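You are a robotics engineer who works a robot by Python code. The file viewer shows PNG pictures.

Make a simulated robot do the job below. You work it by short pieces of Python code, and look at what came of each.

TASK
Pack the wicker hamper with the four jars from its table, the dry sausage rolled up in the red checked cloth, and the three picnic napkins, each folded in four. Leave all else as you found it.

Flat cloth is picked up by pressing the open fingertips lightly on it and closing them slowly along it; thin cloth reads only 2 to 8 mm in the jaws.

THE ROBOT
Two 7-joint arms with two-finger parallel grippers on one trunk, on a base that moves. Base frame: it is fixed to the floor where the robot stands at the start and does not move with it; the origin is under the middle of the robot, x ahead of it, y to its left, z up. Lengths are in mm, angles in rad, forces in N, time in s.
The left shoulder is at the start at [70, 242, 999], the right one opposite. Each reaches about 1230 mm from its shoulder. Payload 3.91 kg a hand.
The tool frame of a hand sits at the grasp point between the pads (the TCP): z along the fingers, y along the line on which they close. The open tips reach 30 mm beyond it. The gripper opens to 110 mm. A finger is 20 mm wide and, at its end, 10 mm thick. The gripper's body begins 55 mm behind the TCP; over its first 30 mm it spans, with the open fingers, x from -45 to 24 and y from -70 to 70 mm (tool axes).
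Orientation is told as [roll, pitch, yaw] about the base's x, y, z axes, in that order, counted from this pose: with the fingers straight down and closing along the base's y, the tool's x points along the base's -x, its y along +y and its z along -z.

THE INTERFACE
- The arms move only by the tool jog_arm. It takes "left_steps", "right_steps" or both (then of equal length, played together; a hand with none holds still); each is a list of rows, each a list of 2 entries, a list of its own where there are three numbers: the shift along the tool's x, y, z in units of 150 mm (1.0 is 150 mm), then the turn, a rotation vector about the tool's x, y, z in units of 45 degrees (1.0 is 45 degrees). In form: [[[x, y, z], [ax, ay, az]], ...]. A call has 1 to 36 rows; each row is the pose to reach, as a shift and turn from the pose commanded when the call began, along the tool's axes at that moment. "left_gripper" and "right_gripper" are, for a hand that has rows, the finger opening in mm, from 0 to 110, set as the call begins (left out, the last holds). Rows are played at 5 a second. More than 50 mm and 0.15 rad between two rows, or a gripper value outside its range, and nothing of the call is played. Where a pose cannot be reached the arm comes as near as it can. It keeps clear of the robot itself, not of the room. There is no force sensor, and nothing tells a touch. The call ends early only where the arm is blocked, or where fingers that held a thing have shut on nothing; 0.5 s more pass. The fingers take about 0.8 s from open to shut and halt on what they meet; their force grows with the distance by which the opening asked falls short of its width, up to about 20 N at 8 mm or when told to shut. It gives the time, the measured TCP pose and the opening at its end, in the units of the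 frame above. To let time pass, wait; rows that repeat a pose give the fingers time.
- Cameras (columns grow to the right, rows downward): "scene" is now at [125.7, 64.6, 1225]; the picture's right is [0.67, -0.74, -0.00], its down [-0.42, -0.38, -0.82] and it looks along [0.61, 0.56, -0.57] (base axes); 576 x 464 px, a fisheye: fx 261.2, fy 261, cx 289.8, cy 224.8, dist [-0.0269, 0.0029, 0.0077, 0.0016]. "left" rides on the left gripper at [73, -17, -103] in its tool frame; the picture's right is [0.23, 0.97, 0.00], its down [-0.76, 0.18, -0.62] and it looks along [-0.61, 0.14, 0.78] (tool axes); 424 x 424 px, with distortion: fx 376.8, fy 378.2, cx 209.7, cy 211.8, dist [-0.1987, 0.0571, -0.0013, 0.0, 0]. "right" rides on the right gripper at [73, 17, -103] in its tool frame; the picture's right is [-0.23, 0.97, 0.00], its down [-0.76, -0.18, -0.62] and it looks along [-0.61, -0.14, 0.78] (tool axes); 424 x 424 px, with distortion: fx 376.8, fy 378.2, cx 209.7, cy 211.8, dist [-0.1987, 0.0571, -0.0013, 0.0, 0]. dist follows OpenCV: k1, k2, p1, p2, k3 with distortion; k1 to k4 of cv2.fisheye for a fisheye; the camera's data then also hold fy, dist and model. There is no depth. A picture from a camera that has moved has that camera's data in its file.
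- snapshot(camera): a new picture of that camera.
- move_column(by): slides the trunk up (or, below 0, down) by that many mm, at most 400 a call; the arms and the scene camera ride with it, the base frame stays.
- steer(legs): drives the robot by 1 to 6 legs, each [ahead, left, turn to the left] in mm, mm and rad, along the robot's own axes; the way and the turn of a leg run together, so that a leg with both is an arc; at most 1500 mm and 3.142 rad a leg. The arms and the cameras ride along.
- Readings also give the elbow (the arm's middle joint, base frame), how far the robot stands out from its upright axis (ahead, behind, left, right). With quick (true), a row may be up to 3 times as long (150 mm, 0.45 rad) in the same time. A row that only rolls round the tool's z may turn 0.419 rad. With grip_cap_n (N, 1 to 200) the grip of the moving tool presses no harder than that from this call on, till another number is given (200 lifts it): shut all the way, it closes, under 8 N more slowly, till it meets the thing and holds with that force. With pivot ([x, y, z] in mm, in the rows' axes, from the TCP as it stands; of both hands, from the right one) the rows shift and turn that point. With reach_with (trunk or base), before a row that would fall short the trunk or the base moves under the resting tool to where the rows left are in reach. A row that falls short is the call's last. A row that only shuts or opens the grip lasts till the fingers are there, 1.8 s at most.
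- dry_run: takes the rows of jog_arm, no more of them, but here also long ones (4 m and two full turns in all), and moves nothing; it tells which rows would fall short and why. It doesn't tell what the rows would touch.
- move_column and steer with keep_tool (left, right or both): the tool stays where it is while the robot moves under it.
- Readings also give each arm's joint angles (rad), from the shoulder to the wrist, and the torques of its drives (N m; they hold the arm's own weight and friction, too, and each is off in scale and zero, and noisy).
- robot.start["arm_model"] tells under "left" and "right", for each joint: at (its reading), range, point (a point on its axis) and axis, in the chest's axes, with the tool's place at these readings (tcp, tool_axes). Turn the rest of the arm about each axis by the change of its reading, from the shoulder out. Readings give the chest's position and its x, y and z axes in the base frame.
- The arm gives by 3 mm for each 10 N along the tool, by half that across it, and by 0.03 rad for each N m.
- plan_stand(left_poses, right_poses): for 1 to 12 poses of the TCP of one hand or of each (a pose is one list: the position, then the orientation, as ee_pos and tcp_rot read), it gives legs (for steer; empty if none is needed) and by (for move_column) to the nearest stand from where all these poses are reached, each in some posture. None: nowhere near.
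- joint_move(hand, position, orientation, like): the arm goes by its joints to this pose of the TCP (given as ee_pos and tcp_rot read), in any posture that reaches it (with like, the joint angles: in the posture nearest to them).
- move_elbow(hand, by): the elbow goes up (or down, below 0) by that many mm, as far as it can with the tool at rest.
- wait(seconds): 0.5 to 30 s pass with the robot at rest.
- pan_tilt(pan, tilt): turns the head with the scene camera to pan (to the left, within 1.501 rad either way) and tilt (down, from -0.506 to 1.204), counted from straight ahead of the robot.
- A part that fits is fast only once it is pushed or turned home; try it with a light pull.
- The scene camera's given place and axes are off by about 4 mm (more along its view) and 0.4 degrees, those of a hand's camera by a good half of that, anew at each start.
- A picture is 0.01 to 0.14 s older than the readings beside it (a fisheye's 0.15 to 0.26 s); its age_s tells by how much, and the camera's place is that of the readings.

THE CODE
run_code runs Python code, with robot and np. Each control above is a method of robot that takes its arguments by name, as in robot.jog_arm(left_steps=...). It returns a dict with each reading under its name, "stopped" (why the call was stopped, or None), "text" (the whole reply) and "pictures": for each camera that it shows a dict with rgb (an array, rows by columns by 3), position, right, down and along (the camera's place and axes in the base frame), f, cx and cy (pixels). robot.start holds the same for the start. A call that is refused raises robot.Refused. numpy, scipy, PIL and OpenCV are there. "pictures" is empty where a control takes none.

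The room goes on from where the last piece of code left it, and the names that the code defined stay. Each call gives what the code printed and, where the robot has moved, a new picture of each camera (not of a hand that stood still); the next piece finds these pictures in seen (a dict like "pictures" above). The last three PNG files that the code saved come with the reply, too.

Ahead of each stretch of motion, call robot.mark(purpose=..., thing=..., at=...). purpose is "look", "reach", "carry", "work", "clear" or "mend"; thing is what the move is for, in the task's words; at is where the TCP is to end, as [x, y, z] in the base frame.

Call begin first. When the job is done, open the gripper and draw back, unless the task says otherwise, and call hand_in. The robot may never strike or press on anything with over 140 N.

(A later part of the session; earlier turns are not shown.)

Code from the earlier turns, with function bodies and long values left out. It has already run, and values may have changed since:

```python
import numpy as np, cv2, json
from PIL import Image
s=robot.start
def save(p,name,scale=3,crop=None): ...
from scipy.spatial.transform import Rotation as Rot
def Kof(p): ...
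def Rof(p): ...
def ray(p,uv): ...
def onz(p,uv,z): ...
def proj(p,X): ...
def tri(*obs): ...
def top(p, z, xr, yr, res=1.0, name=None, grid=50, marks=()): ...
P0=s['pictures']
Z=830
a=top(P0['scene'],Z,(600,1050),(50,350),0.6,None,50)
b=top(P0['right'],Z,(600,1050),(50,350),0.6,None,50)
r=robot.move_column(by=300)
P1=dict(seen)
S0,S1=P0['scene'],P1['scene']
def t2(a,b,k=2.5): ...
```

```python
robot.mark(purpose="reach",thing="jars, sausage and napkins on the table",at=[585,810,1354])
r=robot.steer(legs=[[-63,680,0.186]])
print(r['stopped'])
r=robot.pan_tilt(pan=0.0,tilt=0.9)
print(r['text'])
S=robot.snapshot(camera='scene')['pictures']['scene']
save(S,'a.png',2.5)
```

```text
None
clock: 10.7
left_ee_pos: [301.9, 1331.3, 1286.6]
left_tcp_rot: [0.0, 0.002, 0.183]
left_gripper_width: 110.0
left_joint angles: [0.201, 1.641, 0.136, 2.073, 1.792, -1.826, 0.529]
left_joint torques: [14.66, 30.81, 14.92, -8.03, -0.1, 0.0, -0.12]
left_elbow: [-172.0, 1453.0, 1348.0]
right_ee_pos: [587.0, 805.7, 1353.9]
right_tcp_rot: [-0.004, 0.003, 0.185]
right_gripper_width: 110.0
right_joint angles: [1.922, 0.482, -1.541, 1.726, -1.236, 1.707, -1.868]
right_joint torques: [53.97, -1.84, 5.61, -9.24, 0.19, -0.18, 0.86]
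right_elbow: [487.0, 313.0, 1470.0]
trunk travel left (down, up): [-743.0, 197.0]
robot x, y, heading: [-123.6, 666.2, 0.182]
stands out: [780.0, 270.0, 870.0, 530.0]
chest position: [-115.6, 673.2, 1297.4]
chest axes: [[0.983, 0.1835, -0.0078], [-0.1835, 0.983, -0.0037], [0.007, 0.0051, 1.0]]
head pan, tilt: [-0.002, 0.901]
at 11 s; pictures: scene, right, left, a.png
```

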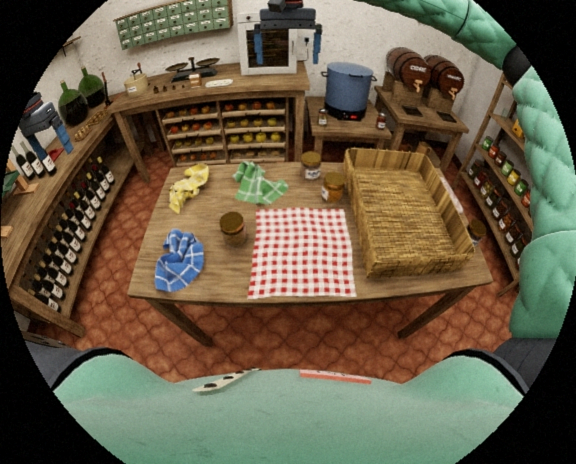

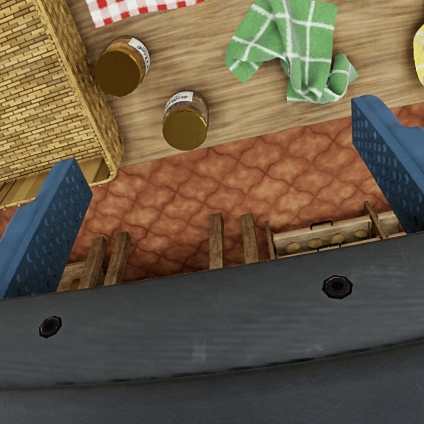

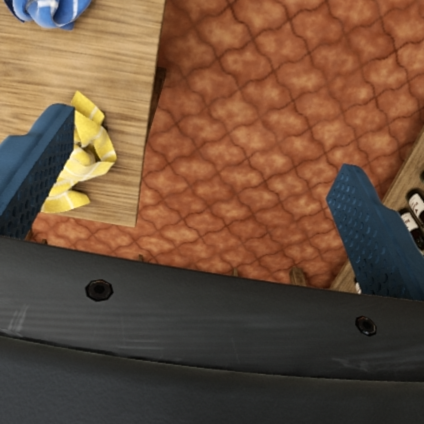

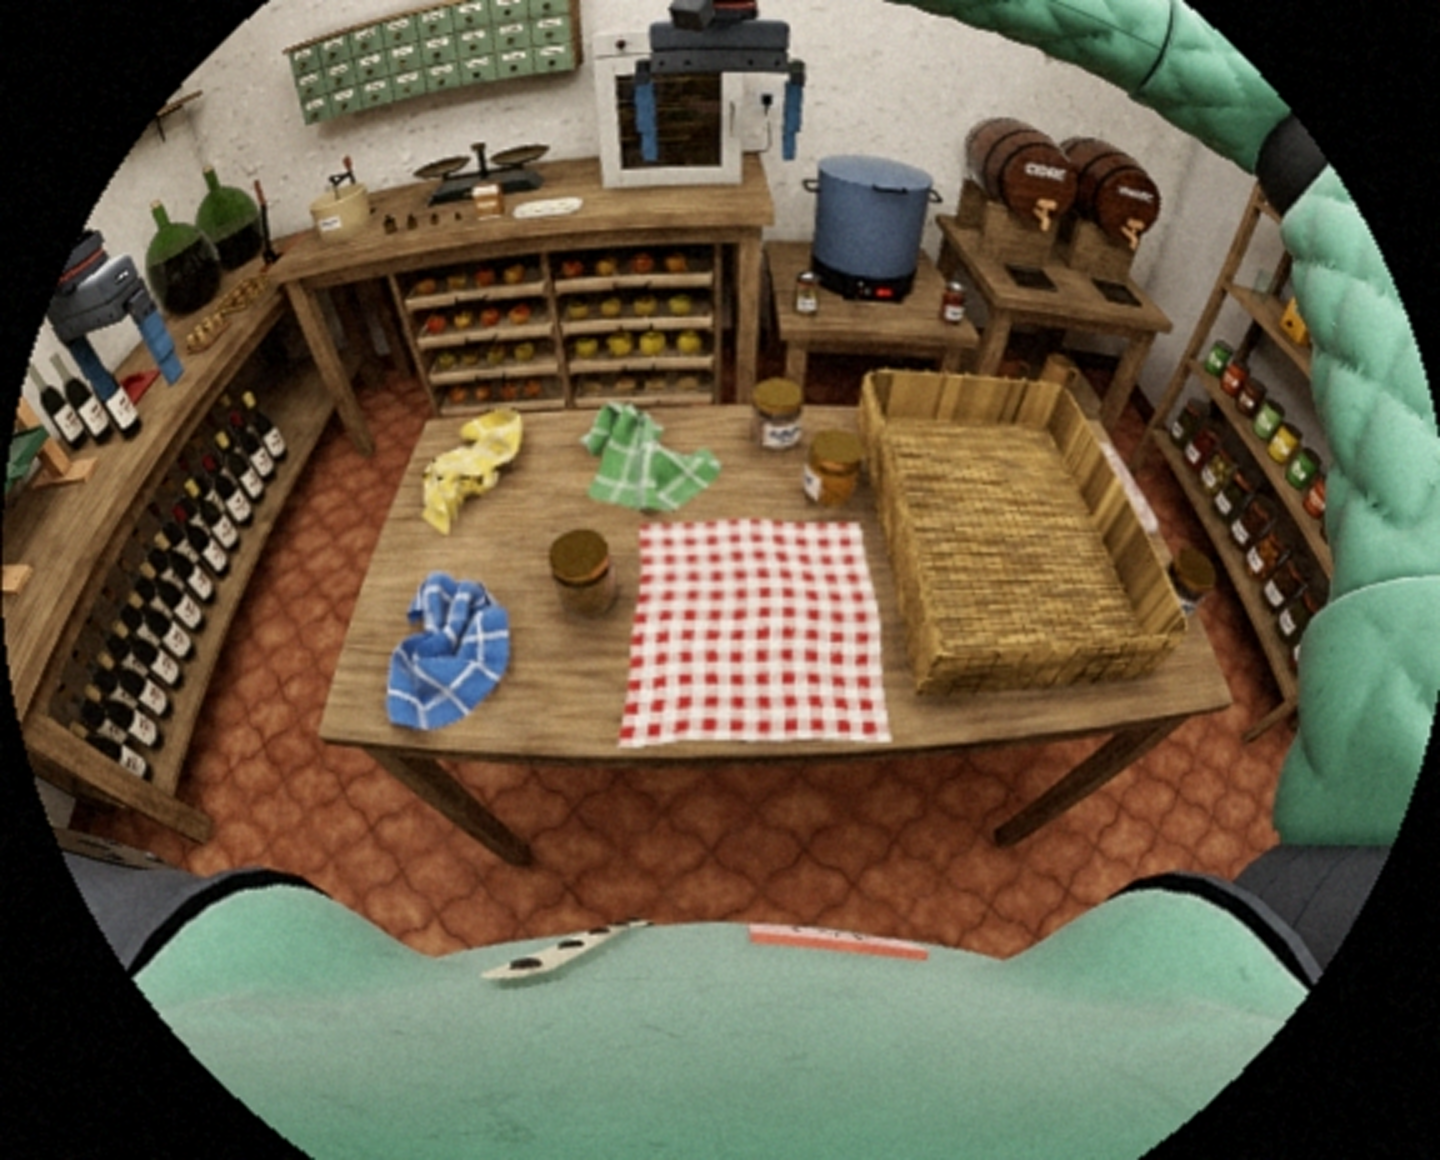

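```python
TH=0.188
RT=Rot.from_euler('z',TH).as_matrix()   # table->base
def toT(X): return np.array(X,float)@RT
def toB(X): return np.array(X,float)@RT.T
def camT(p):
    q=dict(p)
    for k in('position','right','down','along'): q[k]=toT(p[k])
    return q
def snap(c,n=4):
    ps=[robot.snapshot(camera=c)['pictures'][c] for i in range(n)]
    q=dict(ps[-1]); q['rgb']=np.mean([p['rgb'].astype(float) for p in ps],0).round().astype(np.uint8)
    return camT(q)
S2=snap('scene',6); R2=snap('right'); L2=snap('left')
Z=822
top(S2,Z,(350,1100),(-100,1250),0.9,'a.png',50)
a=top(R2,Z,(650,1050),(400,1000),0.7,None,50);b=top(camT(P1['left']),Z,(650,1050),(400,1000),0.7,None,50)
Image.fromarray(np.vstack([a,b])).save('b.png')
top(camT(S1),Z,(350,1100),(-100,1250),0.9,'c.png',50)
print(S2['position'],R2['position'],L2['position'])
```

```text
[ 140.14534178  683.14462098 1499.2       ] [ 655.32248068  698.12479279 1457.2       ] [ 472.89105808 1234.16526332 1388.7       ]
at 11 s; pictures: a.png, b.png, c.png
```

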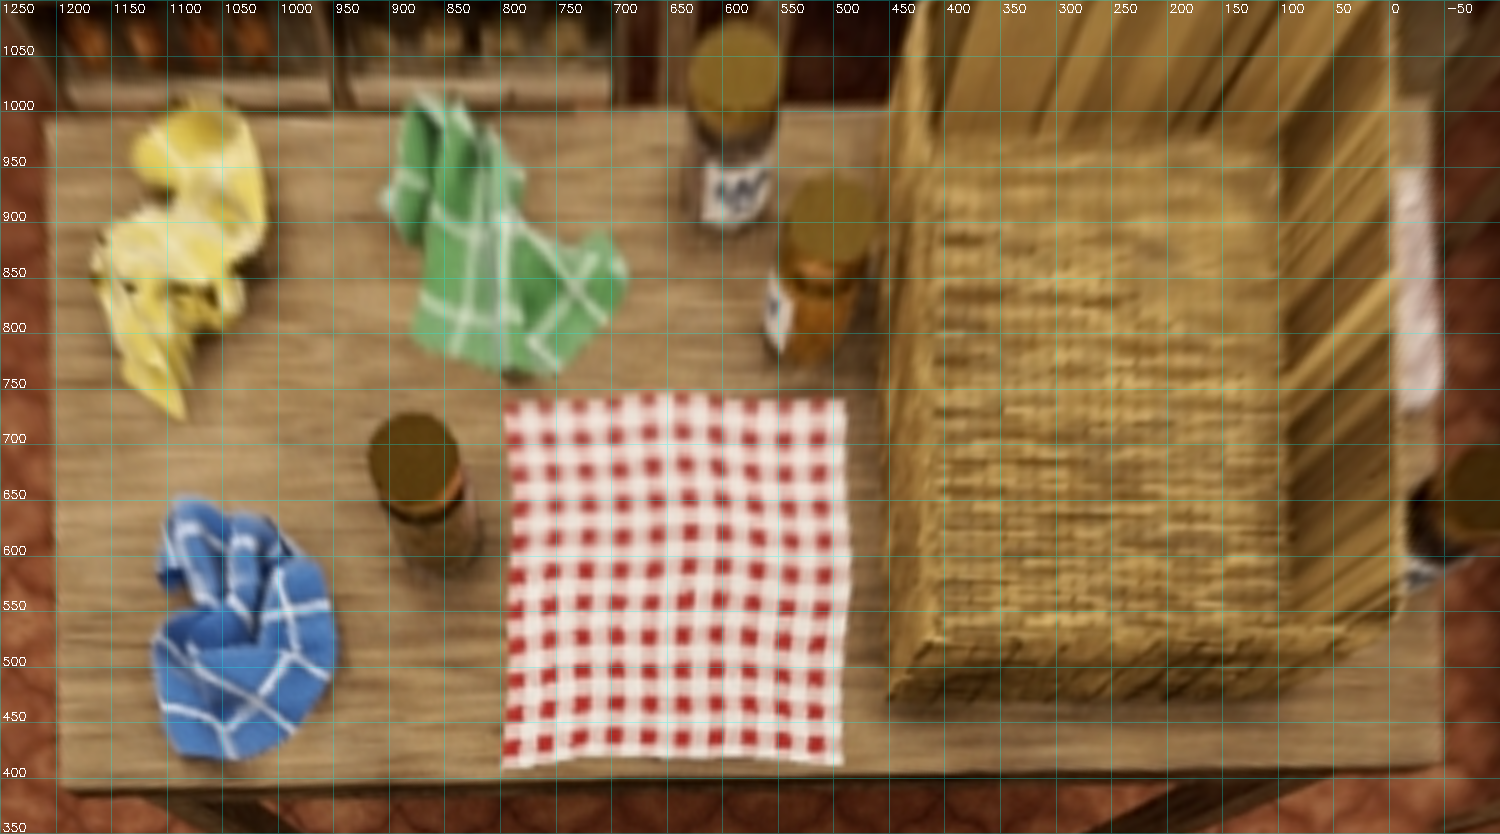

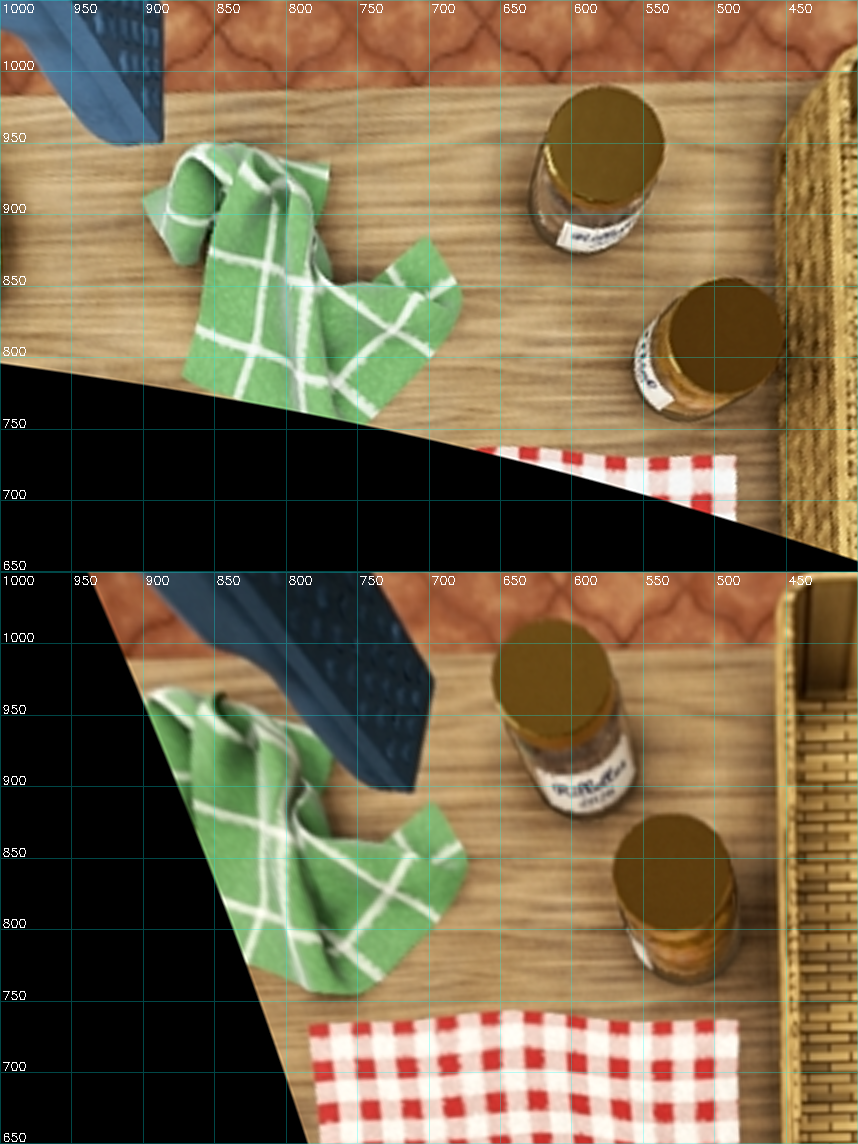

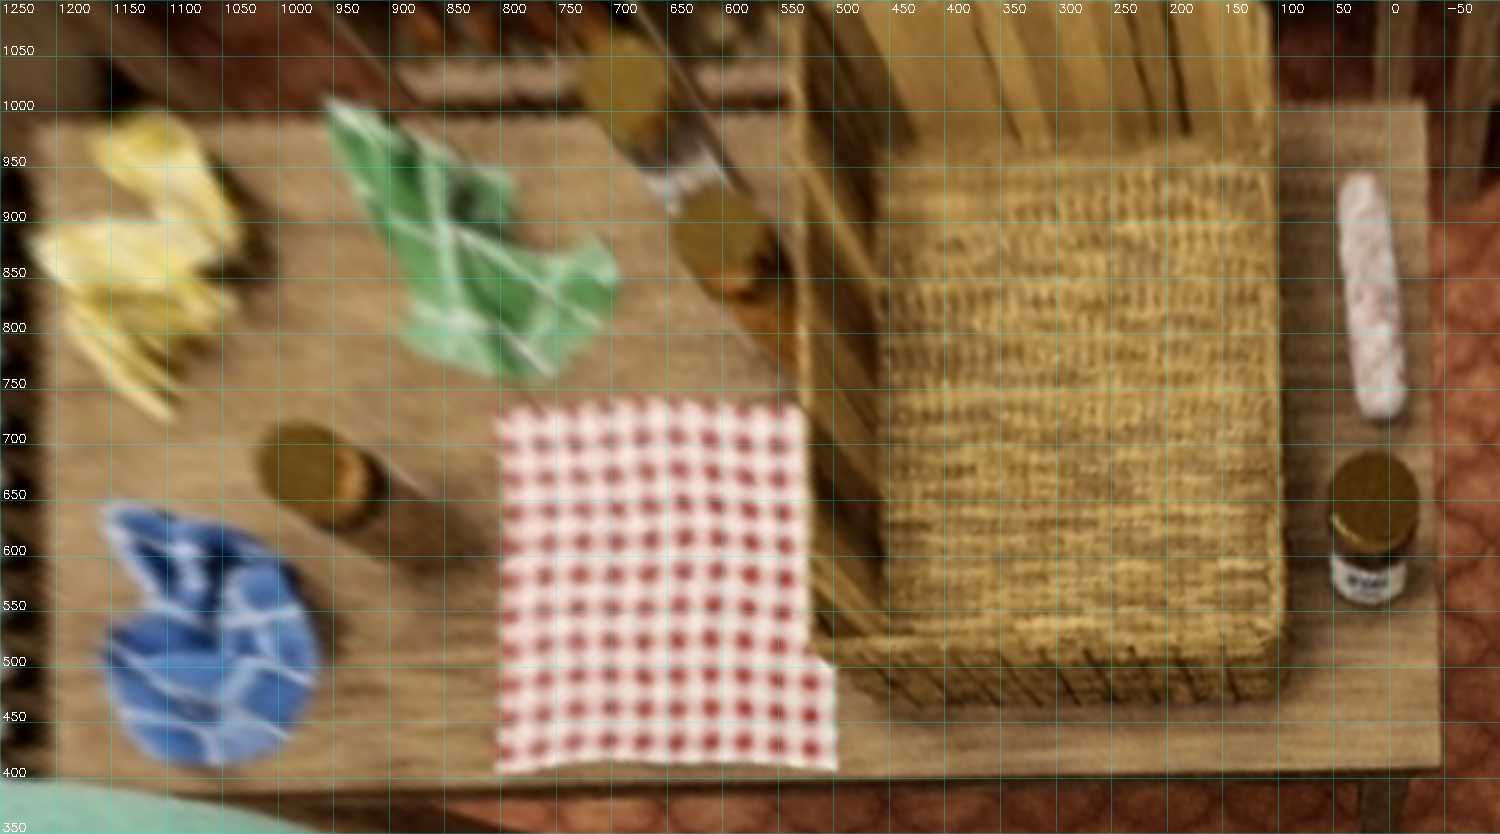

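```python
L1=camT(P1['left']); R1=camT(P1['right']); S1t=camT(S1); S0t=camT(S0); L0=camT(P0['left']); R0c=camT(P0['right'])
def triz(*obs,z=822):
    return tri(*[(p,proj(p,[a[0],a[1],z])) for p,a in obs])
print('rillettes',triz((R2,(948,577)),(L1,(976,613)),(S2,(1035,588)),(S1t,(1030,687))))
print('orange',triz((R2,(815,491)),(L1,(840,529)),(S2,(908,502)),(S1t,(898,603))))
print('left',triz((S2,(688,879)),(S1t,(680,985))))
print('cloth corner',triz((R2,(731,485)),(L1,(736,484)),(S2,(740,489))))
print('green corner',triz((R2,(884,702)),(L1,(887,699))))
ims=[top(p,916,(500,1000),(-80,130),0.6,None,25) for p in (S0t,S1t,S2)]
ims+=[top(p,842,(500,1000),(-80,130),0.6,None,25) for p in (S1t,R1)]
Image.fromarray(np.hstack(ims)).save('a.png')
ims=[top(p,916,(560,960),(470,920),0.7,None,25) for p in (S1t,S2,R2,L1)]
Image.fromarray(np.vstack([np.hstack(ims[:2]),np.hstack(ims[2:])])).save('b.png')
ims=[top(p,923,(430,1030),(50,500),0.8,None,25) for p in (S1t,S2,L1)]
Image.fromarray(np.hstack(ims)).save('c.png')
```

```text
rillettes (array([906.4, 595.3, 917.8]), [2.3, 8.1, 6.3, 2.6])
orange (array([792.2, 523.2, 920.8]), [1.9, 6.2, 6.1, 1.1])
left (array([603.3, 849.1, 924.2]), [1.6, 1.6])
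cloth corner (array([732.7, 487.3, 828.7]), [2.5, 3.8, 3.9])
green corner (array([887.2, 701.2, 818.2]), [1.9, 1.9])
at 11 s; pictures: a.png, b.png, c.png
```

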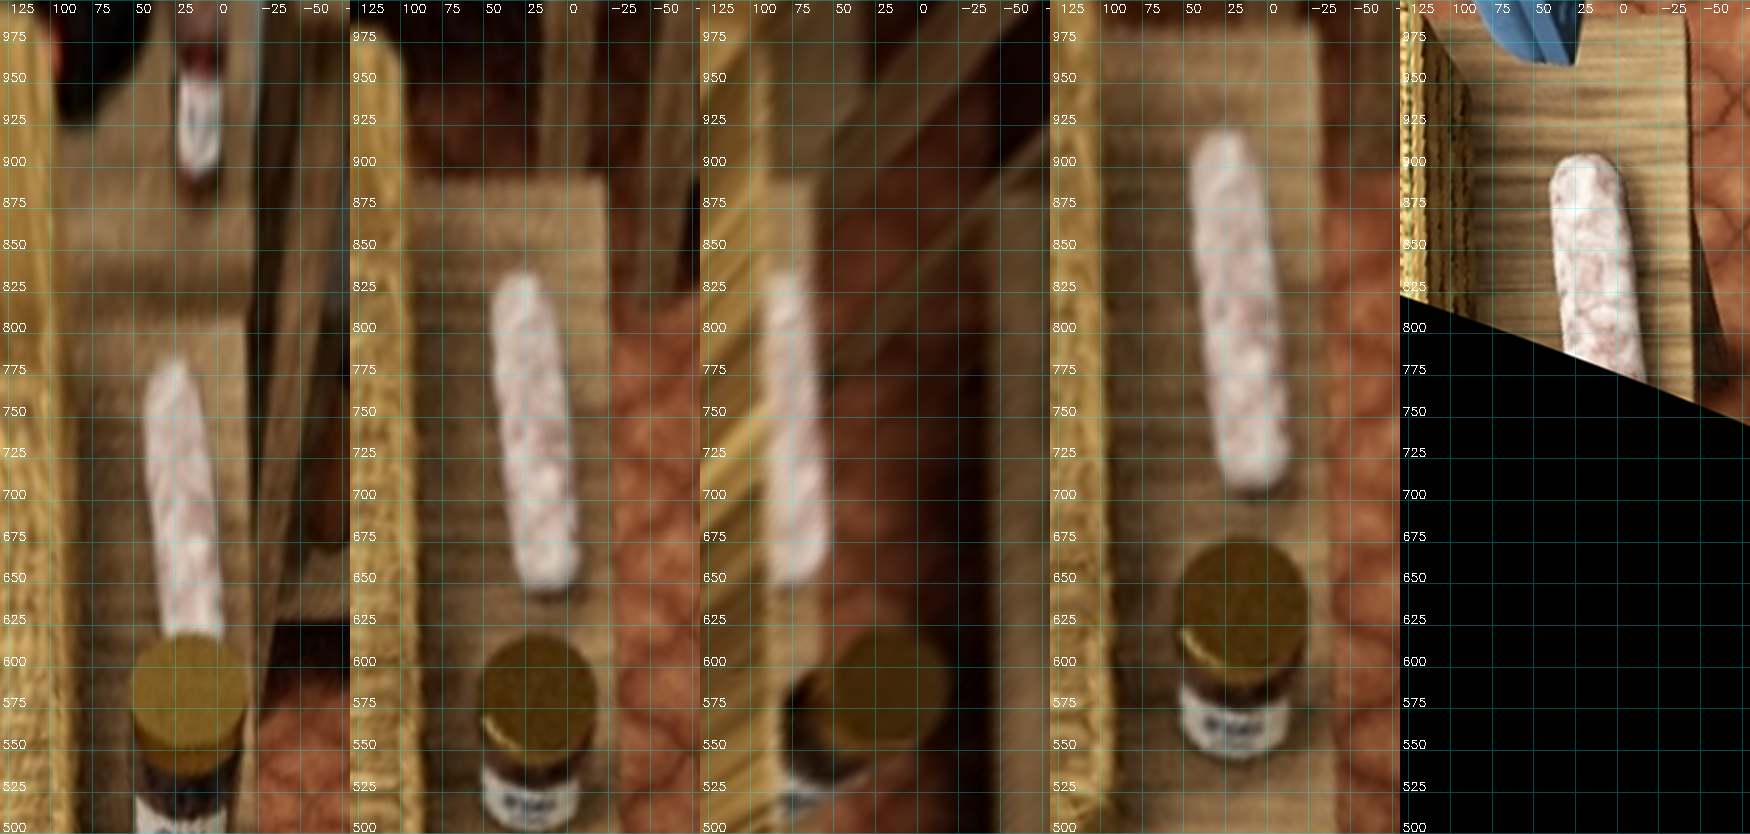

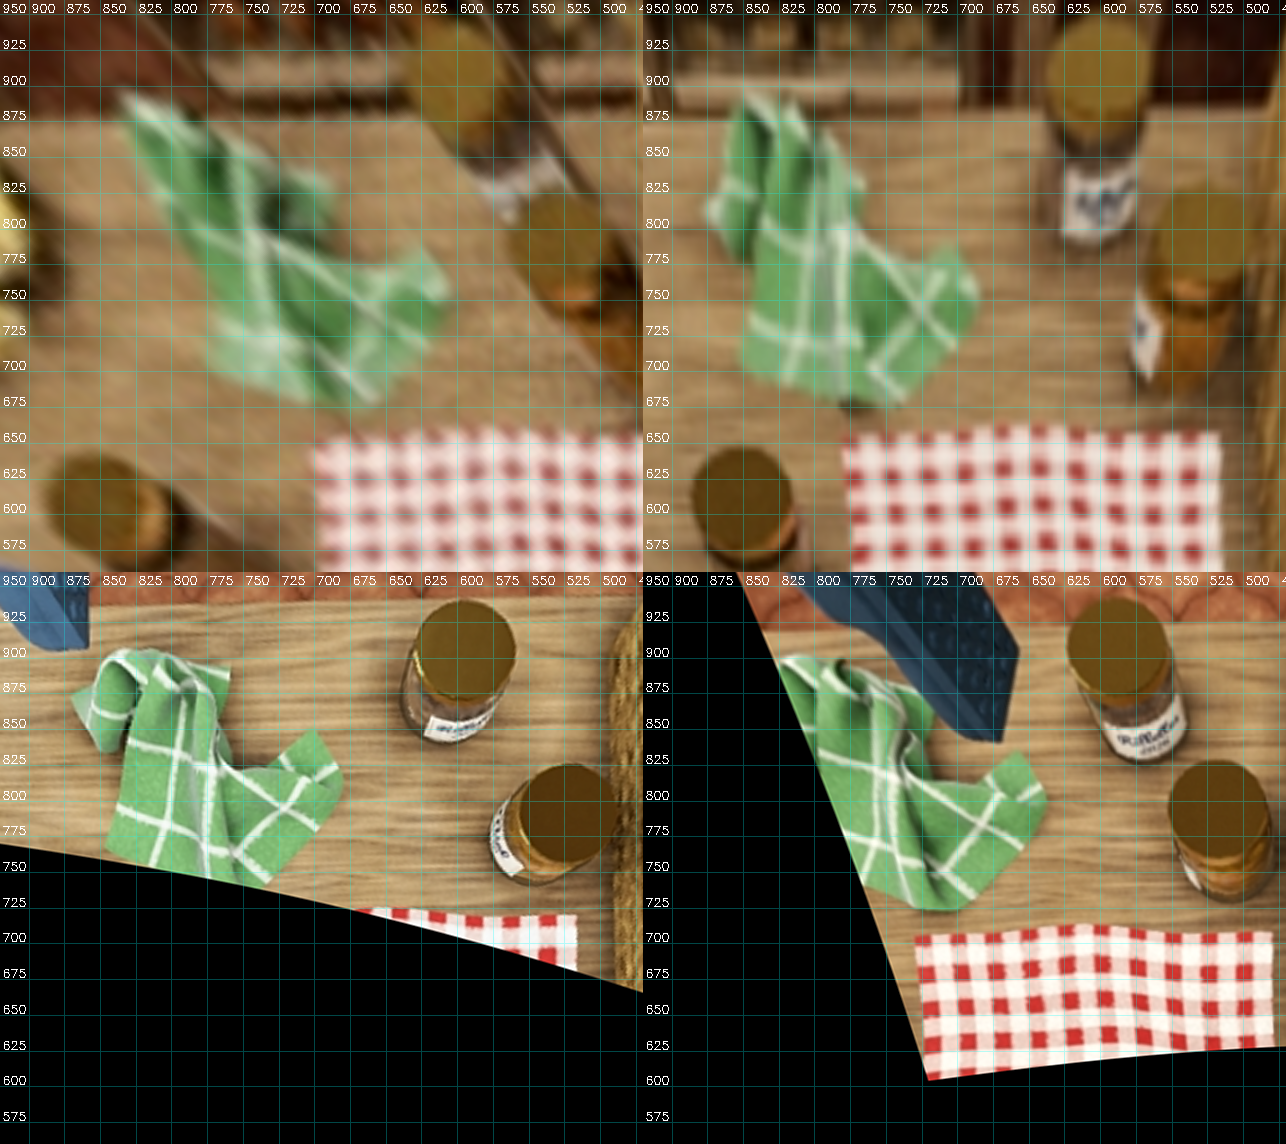

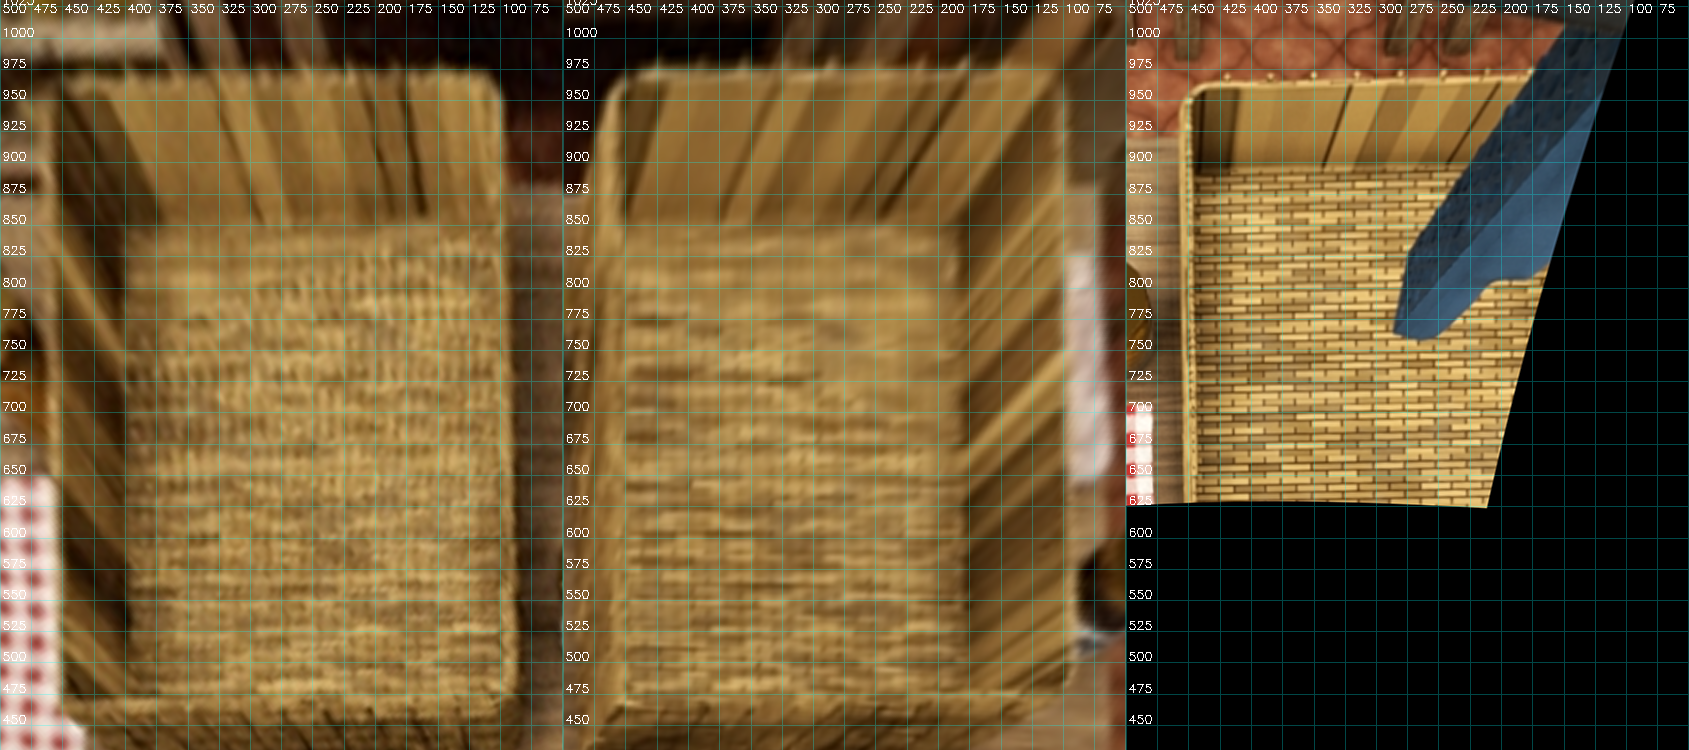

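```python
def gray(im): return cv2.cvtColor(im,cv2.COLOR_RGB2GRAY).astype(np.float32)
def match(pa,pb,z,xr,yr,res=0.7,m=12):
    a=gray(top(pa,z,xr,yr,res,None,0)); b=gray(top(pb,z,(xr[0]-m,xr[1]+m),(yr[0]-m,yr[1]+m),res,None,0))
    c=cv2.matchTemplate(b,a,cv2.TM_CCOEFF_NORMED); _,mx,_,loc=cv2.minMaxLoc(c)
    return round(mx,2),(round(m-loc[1]*res,1),round(m-loc[0]*res,1))
for z in (818,822,826,830,834):
    print(z,'floor',match(L0,L1,z,(740,810),(330,410)),'cloth',match(L0,L1,z,(680,745),(475,560)))

R0=np.diag([-1.,1,-1])
def ori(yaw=0,tu=0,tv=0):
    # yaw in deg; then lean: fingers point toward +u by tu deg, toward +v by tv deg
    return Rot.from_rotvec(np.radians([tv,-tu,0])).as_matrix()@Rot.from_euler('z',yaw,degrees=True).as_matrix()@R0
def meas(r,h):
    return toT(r[h+'_ee_pos']), RT.T@Rot.from_euler('xyz',r[h+'_tcp_rot']).as_matrix()@R0
last=r
cmd={h:meas(r,h) for h in('left','right')}
def dense(start,wps):
    P=[np.array(start[0],float)]+[np.array(w[0],float) for w in wps]
    Rs=[start[1]]
    for w in wps: Rs.append(Rs[-1] if (len(w)<2 or w[1] is None) else w[1])
    B=[0]+[(w[2] if len(w)>2 else 0) for w in wps]
    V=[0]+[(w[3] if len(w)>3 else 1) for w in wps]
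    def at(i,t):
        rv=Rot.from_matrix(Rs[i].T@Rs[i+1]).as_rotvec()
        return P[i]+(P[i+1]-P[i])*t, Rs[i]@Rot.from_rotvec(rv*t).as_matrix()
    n=len(P)-1; Ln=[max(np.linalg.norm(P[i+1]-P[i]),1e-6) for i in range(n)]
    t0=[min(B[i]/Ln[i],0.5) for i in range(n)]; t1=[1-min(B[i+1]/Ln[i],0.5) if i<n-1 else 1 for i in range(n)]
    out=[]
    for i in range(n):
        for t in np.linspace(t0[i],t1[i],30): out.append((*at(i,t),V[i+1]))
        if i<n-1 and B[i+1]>0:
            pa,Ra=at(i,t1[i]); pc,Rc=at(i+1,t0[i+1]); pb,Rb=P[i+1],Rs[i+1]
            ra=Rot.from_matrix(Rb.T@Ra).as_rotvec(); rc=Rot.from_matrix(Rb.T@Rc).as_rotvec()
            for t in np.linspace(0,1,16)[1:-1]:
                out.append(((1-t)**2*pa+2*t*(1-t)*pb+t*t*pc, Rb@Rot.from_rotvec((1-t)**2*ra+t*t*rc).as_matrix(),V[i+1]*(1-t)+V[i+2]*t))
    return out
def cost(D,step):
    c=[0]
    for a,b in zip(D[:-1],D[1:]):
        dr=np.linalg.norm(Rot.from_matrix(a[1].T@b[1]).as_rotvec())
        c.append(c[-1]+max(np.linalg.norm(b[0]-a[0])/(step*b[2]),dr/0.14)+1e-9)
    return np.array(c)
def sample(D,c,N,ease=1.5):
    t=np.linspace(0,N,400); v=np.minimum(1,np.minimum((t+0.2)/ease,(N-t+0.2)/ease)); s_=np.r_[0,np.cumsum((v[1:]+v[:-1])/2)]; s_=s_/s_[-1]*c[-1]
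    out=[]
    for k in range(1,N+1):
        x=np.interp(k,t,s_); i=min(np.searchsorted(c,x,'right')-1,len(D)-2); f=np.clip((x-c[i])/(c[i+1]-c[i]),0,1)
        rv=Rot.from_matrix(D[i][1].T@D[i+1][1]).as_rotvec()
        out.append((D[i][0]+(D[i+1][0]-D[i][0])*f, D[i][1]@Rot.from_rotvec(rv*f).as_matrix()))
    return out
def rows(h,poses):
    p0,Rr=cmd[h]
    return [[(Rr.T@(p-p0)/150).tolist(),(Rot.from_matrix(Rr.T@R).as_rotvec()/(np.pi/4)).tolist()] for p,R in poses]
def show(r):
    for h in('left','right'):
        p,R=meas(r,h)
        print(h,'pos',p.round(1),'err',(p-cmd[h][0]).round(1),'rerr',Rot.from_matrix(R@cmd[h][1].T).as_rotvec().round(3),'w',r[h+'_gripper_width'],'q',np.round(r[h+'_joint angles'],2).tolist(),'elb',toT(r[h+'_elbow']).round())
    print('stopped',r['stopped'],'clock',r['clock'])
def play(poses,lg=None,rg=None,dry=False,quiet=False,**kw):
    global last
    N=len(next(iter(poses.values())))
    if dry:
        idx=np.unique(np.linspace(0,N-1,min(N,36)).round().astype(int))
        r=robot.dry_run(**{h+'_steps':rows(h,[ps[i] for i in idx]) for h,ps in poses.items()}); print(N,r['text']); return r
    nch=int(np.ceil(N/36)); cuts=np.linspace(0,N,nch+1).round().astype(int)
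    for a,b in zip(cuts[:-1],cuts[1:]):
        args={h+'_steps':rows(h,ps[a:b]) for h,ps in poses.items()}
        if lg is not None and a==0: args['left_gripper']=lg
        if rg is not None and a==0: args['right_gripper']=rg
        r=robot.jog_arm(**args,**kw); last=r
        if r['stopped']:
            print(r['text'])
            for h in poses: cmd[h]=meas(r,h)
            raise RuntimeError('stopped: '+str(r['stopped']))
        for h,ps in poses.items(): cmd[h]=ps[b-1]
    if not quiet: show(r)
    return r
def plan(left=None,right=None,step=46,ease=1.5):
    W={h:w for h,w in(('left',left),('right',right)) if w}
    D={h:dense(cmd[h],w) for h,w in W.items()}; C={h:cost(D[h],step) for h in W}
    N=int(np.ceil(max(c[-1] for c in C.values())+ease*0.8))
    return {h:sample(D[h],C[h],N,ease) for h in W}
def go(left=None,right=None,lg=None,rg=None,step=46,ease=1.5,dry=False,quiet=False,**kw):
    return play(plan(left,right,step,ease),lg,rg,dry,quiet,**kw)
def grip(lg=None,rg=None,n=1,quiet=False,**kw):
    return play({h:[cmd[h]]*n for h,g in(('left',lg),('right',rg)) if g is not None},lg,rg,quiet=quiet,**kw)
def mark(purpose,thing,at): robot.mark(purpose=purpose,thing=thing,at=[float(round(x,1)) for x in toB(at)])
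def sync(h,gain=1.0):
    p,R=meas(last,h); p0,Rr=cmd[h]
    cmd[h]=(p0+(p-p0)*gain, Rr@Rot.from_rotvec(Rot.from_matrix(Rr.T@R).as_rotvec()*gain).as_matrix())
show(r)
for yw in (90,-90):
    go(right=[((792,523,1010),ori(yw),60),((792,523,893),None),((792,523,1020),None,50),((905,150,1020),None,50),((905,150,900),None),((905,150,1020),None),((581,17,1020),None),((581,17,893),None)],dry=True)
    go(left=[((603,849,1010),ori(yw),60),((603,849,893),None),((603,849,1020),None,50),((905,396,1020),None,50),((905,396,900),None)],dry=True)
```

```text
818 floor (0.91, (-2.7, -0.6)) cloth (0.99, (0.1, -2.0))
822 floor (0.93, (-0.6, -1.3)) cloth (0.99, (1.5, -1.3))
826 floor (0.94, (0.8, -2.0)) cloth (0.99, (2.2, -1.3))
830 floor (0.92, (2.9, -2.7)) cloth (0.98, (3.6, -0.6))
834 floor (0.91, (4.3, -3.4)) cloth (0.97, (5.0, 0.1))
left pos [ 545.4 1251.4 1286.6] err [0. 0. 0.] rerr [0. 0. 0.] w 110.0 q [0.2, 1.64, 0.14, 2.07, 1.79, -1.83, 0.53] elb [ 103. 1460. 1348.]
right pos [ 727.2  681.8 1353.9] err [0. 0. 0.] rerr [0. 0. 0.] w 110.0 q [1.92, 0.48, -1.54, 1.73, -1.24, 1.71, -1.87] elb [ 537.  216. 1470.]
stopped None clock 10.7
41 right hand would fall short: row 7, 8, 9, 10, 11, 12, 13, 14, 15, 16, 17, 18, 19, 20, 21, 22, 23, 24, 25, 26, 27, 28, 29, 30, 31, 32, 33, 34, 35, 36 (row 7: joint 7 at its end (1 is at the shoulder); short by 4.0 mm and 0.017 rad; another posture of the arm reaches the last pose; with reach_with the robot looks for a place from which the rows are in reach)
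32 left hand would fall short: row 19, 20, 21, 22, 23, 24, 25, 26, 27, 28, 29, 30, 31, 32 (row 19: joint 1, 2 at its end (1 is at the shoulder); short by 9.0 mm and 0.0 rad; another posture of the arm reaches the last pose; with reach_with the robot looks for a place from which the rows are in reach)
41 every row is in reach
32 left hand would fall short: row 19, 20, 21, 22, 23, 24, 25, 26, 27, 28, 29, 30, 31, 32 (row 19: joint 1, 2 at its end (1 is at the shoulder); short by 10.0 mm and 0.0 rad; another posture of the arm reaches the last pose; with reach_with the robot looks for a place from which the rows are in reach)
at 11 s; pictures: scene
```

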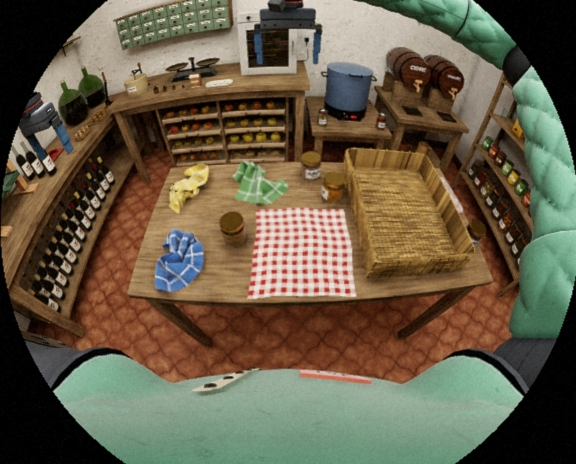

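```python
from scipy.optimize import least_squares
AM=s['arm_model']
def fkc(h,q):
    m=AM[h]; p=np.array(m['tcp'],float); R=np.array(m['tool_axes'],float).T
    pts=np.array(m['point'],float).copy()
    for i in range(6,-1,-1):
        Q=Rot.from_rotvec(np.array(m['axis'][i])/np.linalg.norm(m['axis'][i])*(q[i]-m['at'][i])).as_matrix(); o=np.array(m['point'][i])
        p=o+Q@(p-o); R=Q@R; pts[i+1:]=o+(pts[i+1:]-o)@Q.T
    return p,R,pts
def fk(h,q,r=None):
    r=r or last
    C=np.array(r['chest axes']).T; o=np.array(r['chest position'])
    p,R,pts=fkc(h,q)
    return toT(o+C@p),RT.T@C@R,toT(o+pts@C.T)
for h in('left','right'):
    p,R,pts=fk(h,last[h+'_joint angles']); print(h,p.round(1),meas(last,h)[0].round(1)); print(pts.round())
def ik(h,p,R,q0,ez=None):
    rg=np.array(AM[h]['range'])
    def f(q):
        a,Ra,pts=fk(h,q)
        return np.r_[(a-p),300*Rot.from_matrix(Ra@R.T).as_rotvec(),(q-q0)*1.0,[0 if ez is None else 0.05*(pts[3,2]-ez)]]
    o=least_squares(f,np.clip(q0,rg[:,0]+.01,rg[:,1]-.01),bounds=(rg[:,0],rg[:,1]),max_nfev=60)
    return o.x,np.linalg.norm(o.fun[:6]),fk(h,o.x)[2][3]
rng=np.random.default_rng(0)
for h,tp in(('left',(603,849,1010)),('right',(603,520,1010))):
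    sols=[]
    for k in range(25):
        rg=np.array(AM[h]['range']); q,e,el=ik(h,np.array(tp),ori(0),rng.uniform(rg[:,0],rg[:,1])*0.8,1250)
        if e<2 and not any(np.abs(q-x).max()<0.4 for x in sols): sols.append(q); print(h,q.round(2),el.round())
```

```text
left [ 538.1 1248.5 1293.5] [ 545.4 1251.4 1286.6]
[[  75.  835. 1298.]
 [  75.  922. 1298.]
 [  74. 1083. 1309.]
 [ 105. 1461. 1347.]
 [ 254. 1414. 1396.]
 [ 537. 1248. 1484.]
 [ 537. 1248. 1429.]]
right [ 719.6  677.6 1361. ] [ 727.2  681.8 1353.9]
[[  74.  523. 1298.]
 [  74.  437. 1298.]
 [ 208.  361. 1348.]
 [ 539.  217. 1470.]
 [ 619.  356. 1504.]
 [ 719.  677. 1551.]
 [ 719.  677. 1496.]]
left [ 1.44  0.9  -1.63  2.19 -1.73  1.49 -1.83] [ 440. 1320. 1249.]
left [ 1.44  0.9  -1.63  2.19  1.41 -1.49  1.31] [ 440. 1320. 1247.]
right [-1.15  2.44  0.86  2.19  1.6  -1.04  1.36] [ 475.  106. 1451.]
right [ 1.44  0.87 -1.64  2.19  1.41 -1.49  1.33] [ 447.   47. 1248.]
right [ 1.45  0.87 -1.65  2.19 -1.73  1.48 -1.81] [ 447.   47. 1252.]
at 11 s; pictures: none, as the robot has not moved
```

```python
J={'orange':(792,523),'ril':(906,595),'left':(603,849),'pate':(581,17)}
mark('reach','jar (orange, beside the hamper)',(792,523,890))
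go(right=[((792,523,990),ori(-90))])
Ra=snap('right',2)
top(Ra,918,(680,960),(380,640),0.4,'a.png',25,marks=[J['orange'],J['ril']])
```

```text
left pos [ 545.8 1250.7 1286.8] err [ 0.4 -0.7  0.2] rerr [ 0.002 -0.    -0.   ] w 110.0 q [0.2, 1.64, 0.14, 2.07, 1.79, -1.83, 0.52] elb [ 103. 1460. 1346.]
right pos [791.6 522.1 990.5] err [-0.4 -0.9  0.5] rerr [ 0.    -0.    -0.001] w 110.0 q [1.62, 0.69, -1.84, 1.75, -1.58, 1.32, -0.52] elb [ 510.  117. 1308.]
stopped None clock 14.2
at 14 s; pictures: scene, right, a.png
```

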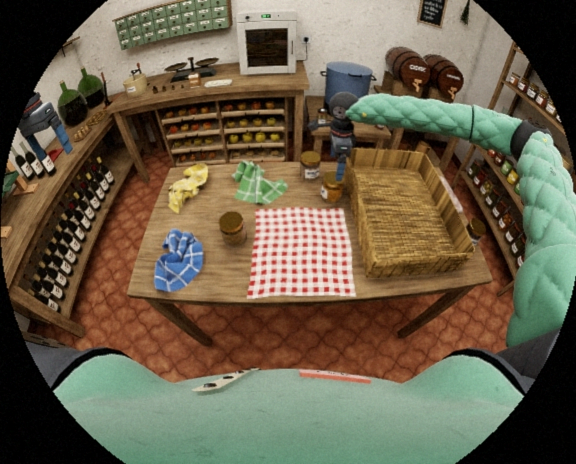

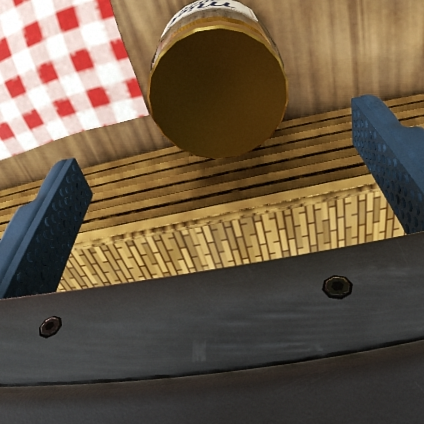

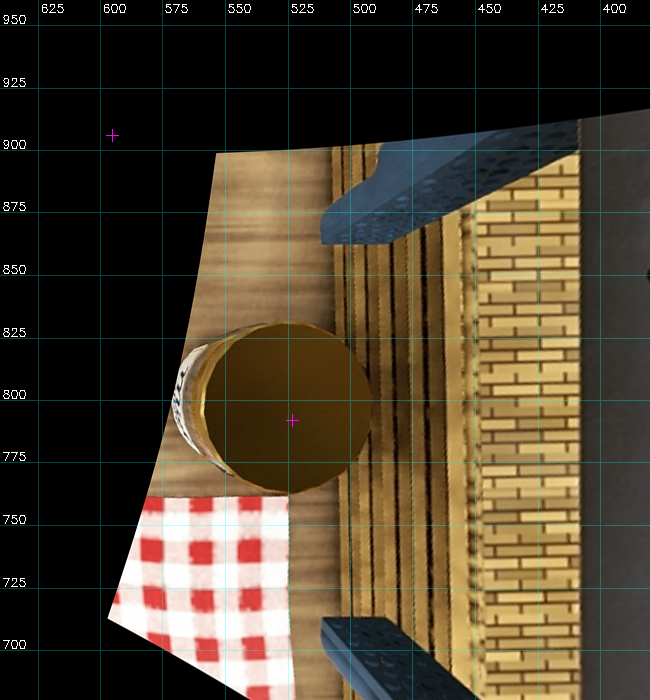

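```python
go(right=[((797,524,960),None,15),((797,524,890),None)],rg=100,quiet=True)
r=grip(rg=0)
assert 60<r['right_gripper_width']<76
mark('carry','jar (orange) into the hamper',(893,232,894))
go(right=[((797,524,1035),None,15),((893,232,1035),None,70),((893,232,915),None)])
Rb=snap('right',2)
save(snap('scene',2),'a.png',4,(260,100,500,300))
```

```text
left pos [ 545.8 1250.9 1286.4] err [ 0.4 -0.5 -0.2] rerr [ 0.002 -0.    -0.   ] w 110.0 q [0.21, 1.63, 0.13, 2.07, 1.79, -1.83, 0.53] elb [ 103. 1460. 1343.]
right pos [795.7 523.9 890.3] err [-1.3 -0.1  0.3] rerr [-0.002  0.004 -0.001] w 75.6 q [1.52, 0.65, -1.9, 1.68, -1.66, 1.22, -0.52] elb [ 522.  136. 1262.]
stopped None clock 17.4
left pos [ 546.1 1250.6 1286.5] err [ 0.8 -0.9 -0.1] rerr [ 0.002 -0.    -0.   ] w 110.0 q [0.22, 1.62, 0.13, 2.07, 1.78, -1.84, 0.52] elb [ 104. 1460. 1339.]
right pos [892.8 232.7 915.6] err [-0.2  0.7  0.6] rerr [ 0.002 -0.002  0.001] w 75.6 q [1.53, 0.87, -1.87, 1.35, -1.53, 1.24, -1.09] elb [ 446.   45. 1271.]
stopped None clock 21.1
at 21 s; pictures: scene, right, a.png
```

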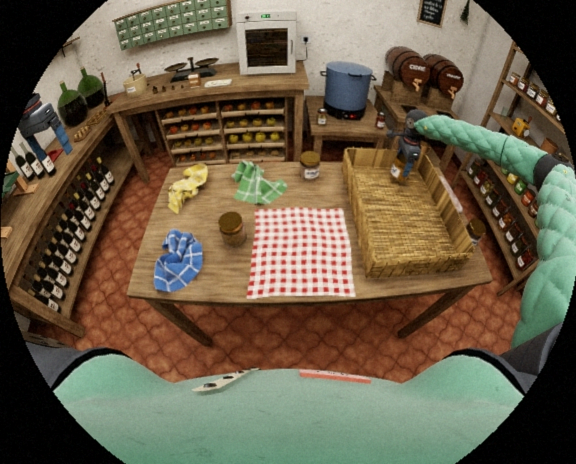

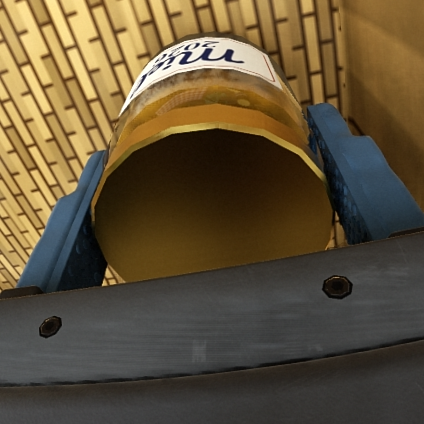

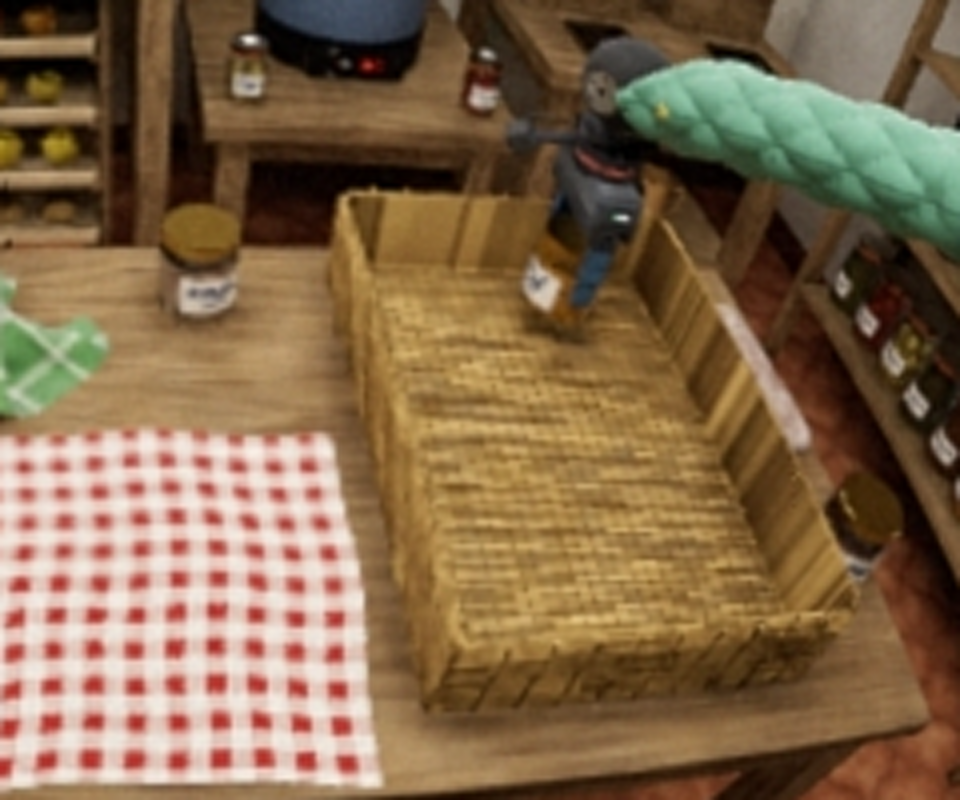

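```python
print(onz(Rb,[(337,20),(341,60),(345,110),(352,140)],826).round(1))
print(onz(Ra,[(380,185),(300,203),(200,228),(100,250)],923).round(1))
print(onz(Ra,[(148,114)],821).round(1))
print(tri((Ra,(148,114)),(R2,proj(R2,(731,485,822)))))
print(last['right_joint torques'])
```

```text
[[964.1 257.4 826. ]
 [964.7 236.6 826. ]
 [965.6 207.8 826. ]
 [969.2 187.8 826. ]]
[[877.4 457.7 923. ]
 [830.2 455.4 923. ]
 [769.6 450.3 923. ]
 [702.1 446.6 923. ]]
[[734.9 487.3 821. ]]
(array([732.2, 482.3, 810.9]), [1.0, 1.0])
[58.37, 0.76, 6.78, -4.33, 0.06, -0.15, 0.91]
at 21 s; pictures: none, as the robot has not moved
```

```python
r=go(right=[((893,232,895),None)],step=12)
print(r['right_joint torques'])
```

```text
left pos [ 546.  1250.9 1286.4] err [ 0.6 -0.5 -0.2] rerr [0. 0. 0.] w 110.0 q [0.22, 1.63, 0.13, 2.07, 1.78, -1.84, 0.52] elb [ 104. 1460. 1340.]
right pos [892.1 231.6 896.4] err [-0.9 -0.4  1.4] rerr [ 0.002 -0.    -0.001] w 75.6 q [1.5, 0.86, -1.87, 1.34, -1.53, 1.22, -1.09] elb [ 448.   48. 1262.]
stopped None clock 22.8
[55.74, 1.38, 6.14, -4.51, 0.15, -0.12, 0.86]
at 23 s; pictures: scene, right
```

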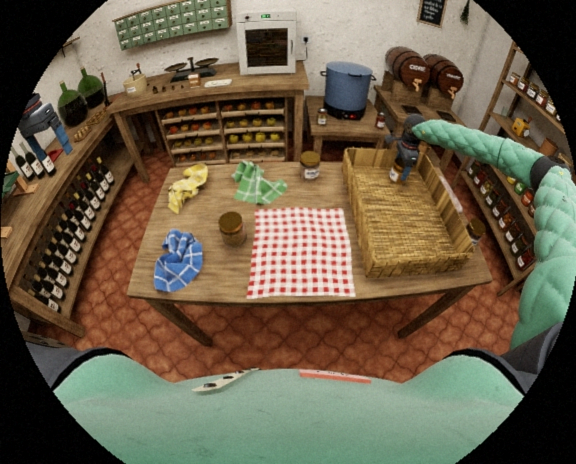

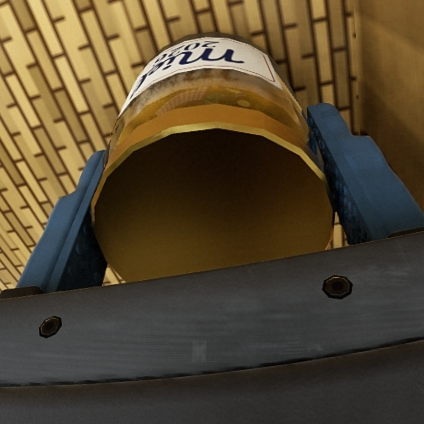

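```python
mark('clear','jar (honey) in the hamper',(893,232,985))
grip(rg=90,quiet=True)
go(right=[((893,232,975),None)],quiet=True)
Rc=snap('right',2)
mark('reach','jar (rillettes)',(908,595,890))
go(right=[((893,232,995),None,20),((908,595,995),None)],rg=104)
Rd=snap('right',2)
a=top(Rc,924,(800,1000),(60,330),0.4,None,25,marks=[(893,232)]);b=top(Rd,918,(800,1000),(480,680),0.4,None,25,marks=[J['ril']])
Image.fromarray(np.hstack([a,b])).save('a.png')
```

```text
left pos [ 544.8 1250.8 1287.1] err [-0.6 -0.6  0.5] rerr [ 0.002 -0.    -0.   ] w 110.0 q [0.22, 1.63, 0.13, 2.08, 1.79, -1.84, 0.53] elb [ 103. 1460. 1342.]
right pos [906.7 594.2 995.8] err [-1.3 -0.8  0.8] rerr [ 0.     0.002 -0.001] w 103.5 q [1.6, 0.46, -1.82, 1.39, -1.51, 1.34, -0.65] elb [ 571.  226. 1303.]
stopped None clock 27.0
at 27 s; pictures: scene, right, a.png
```

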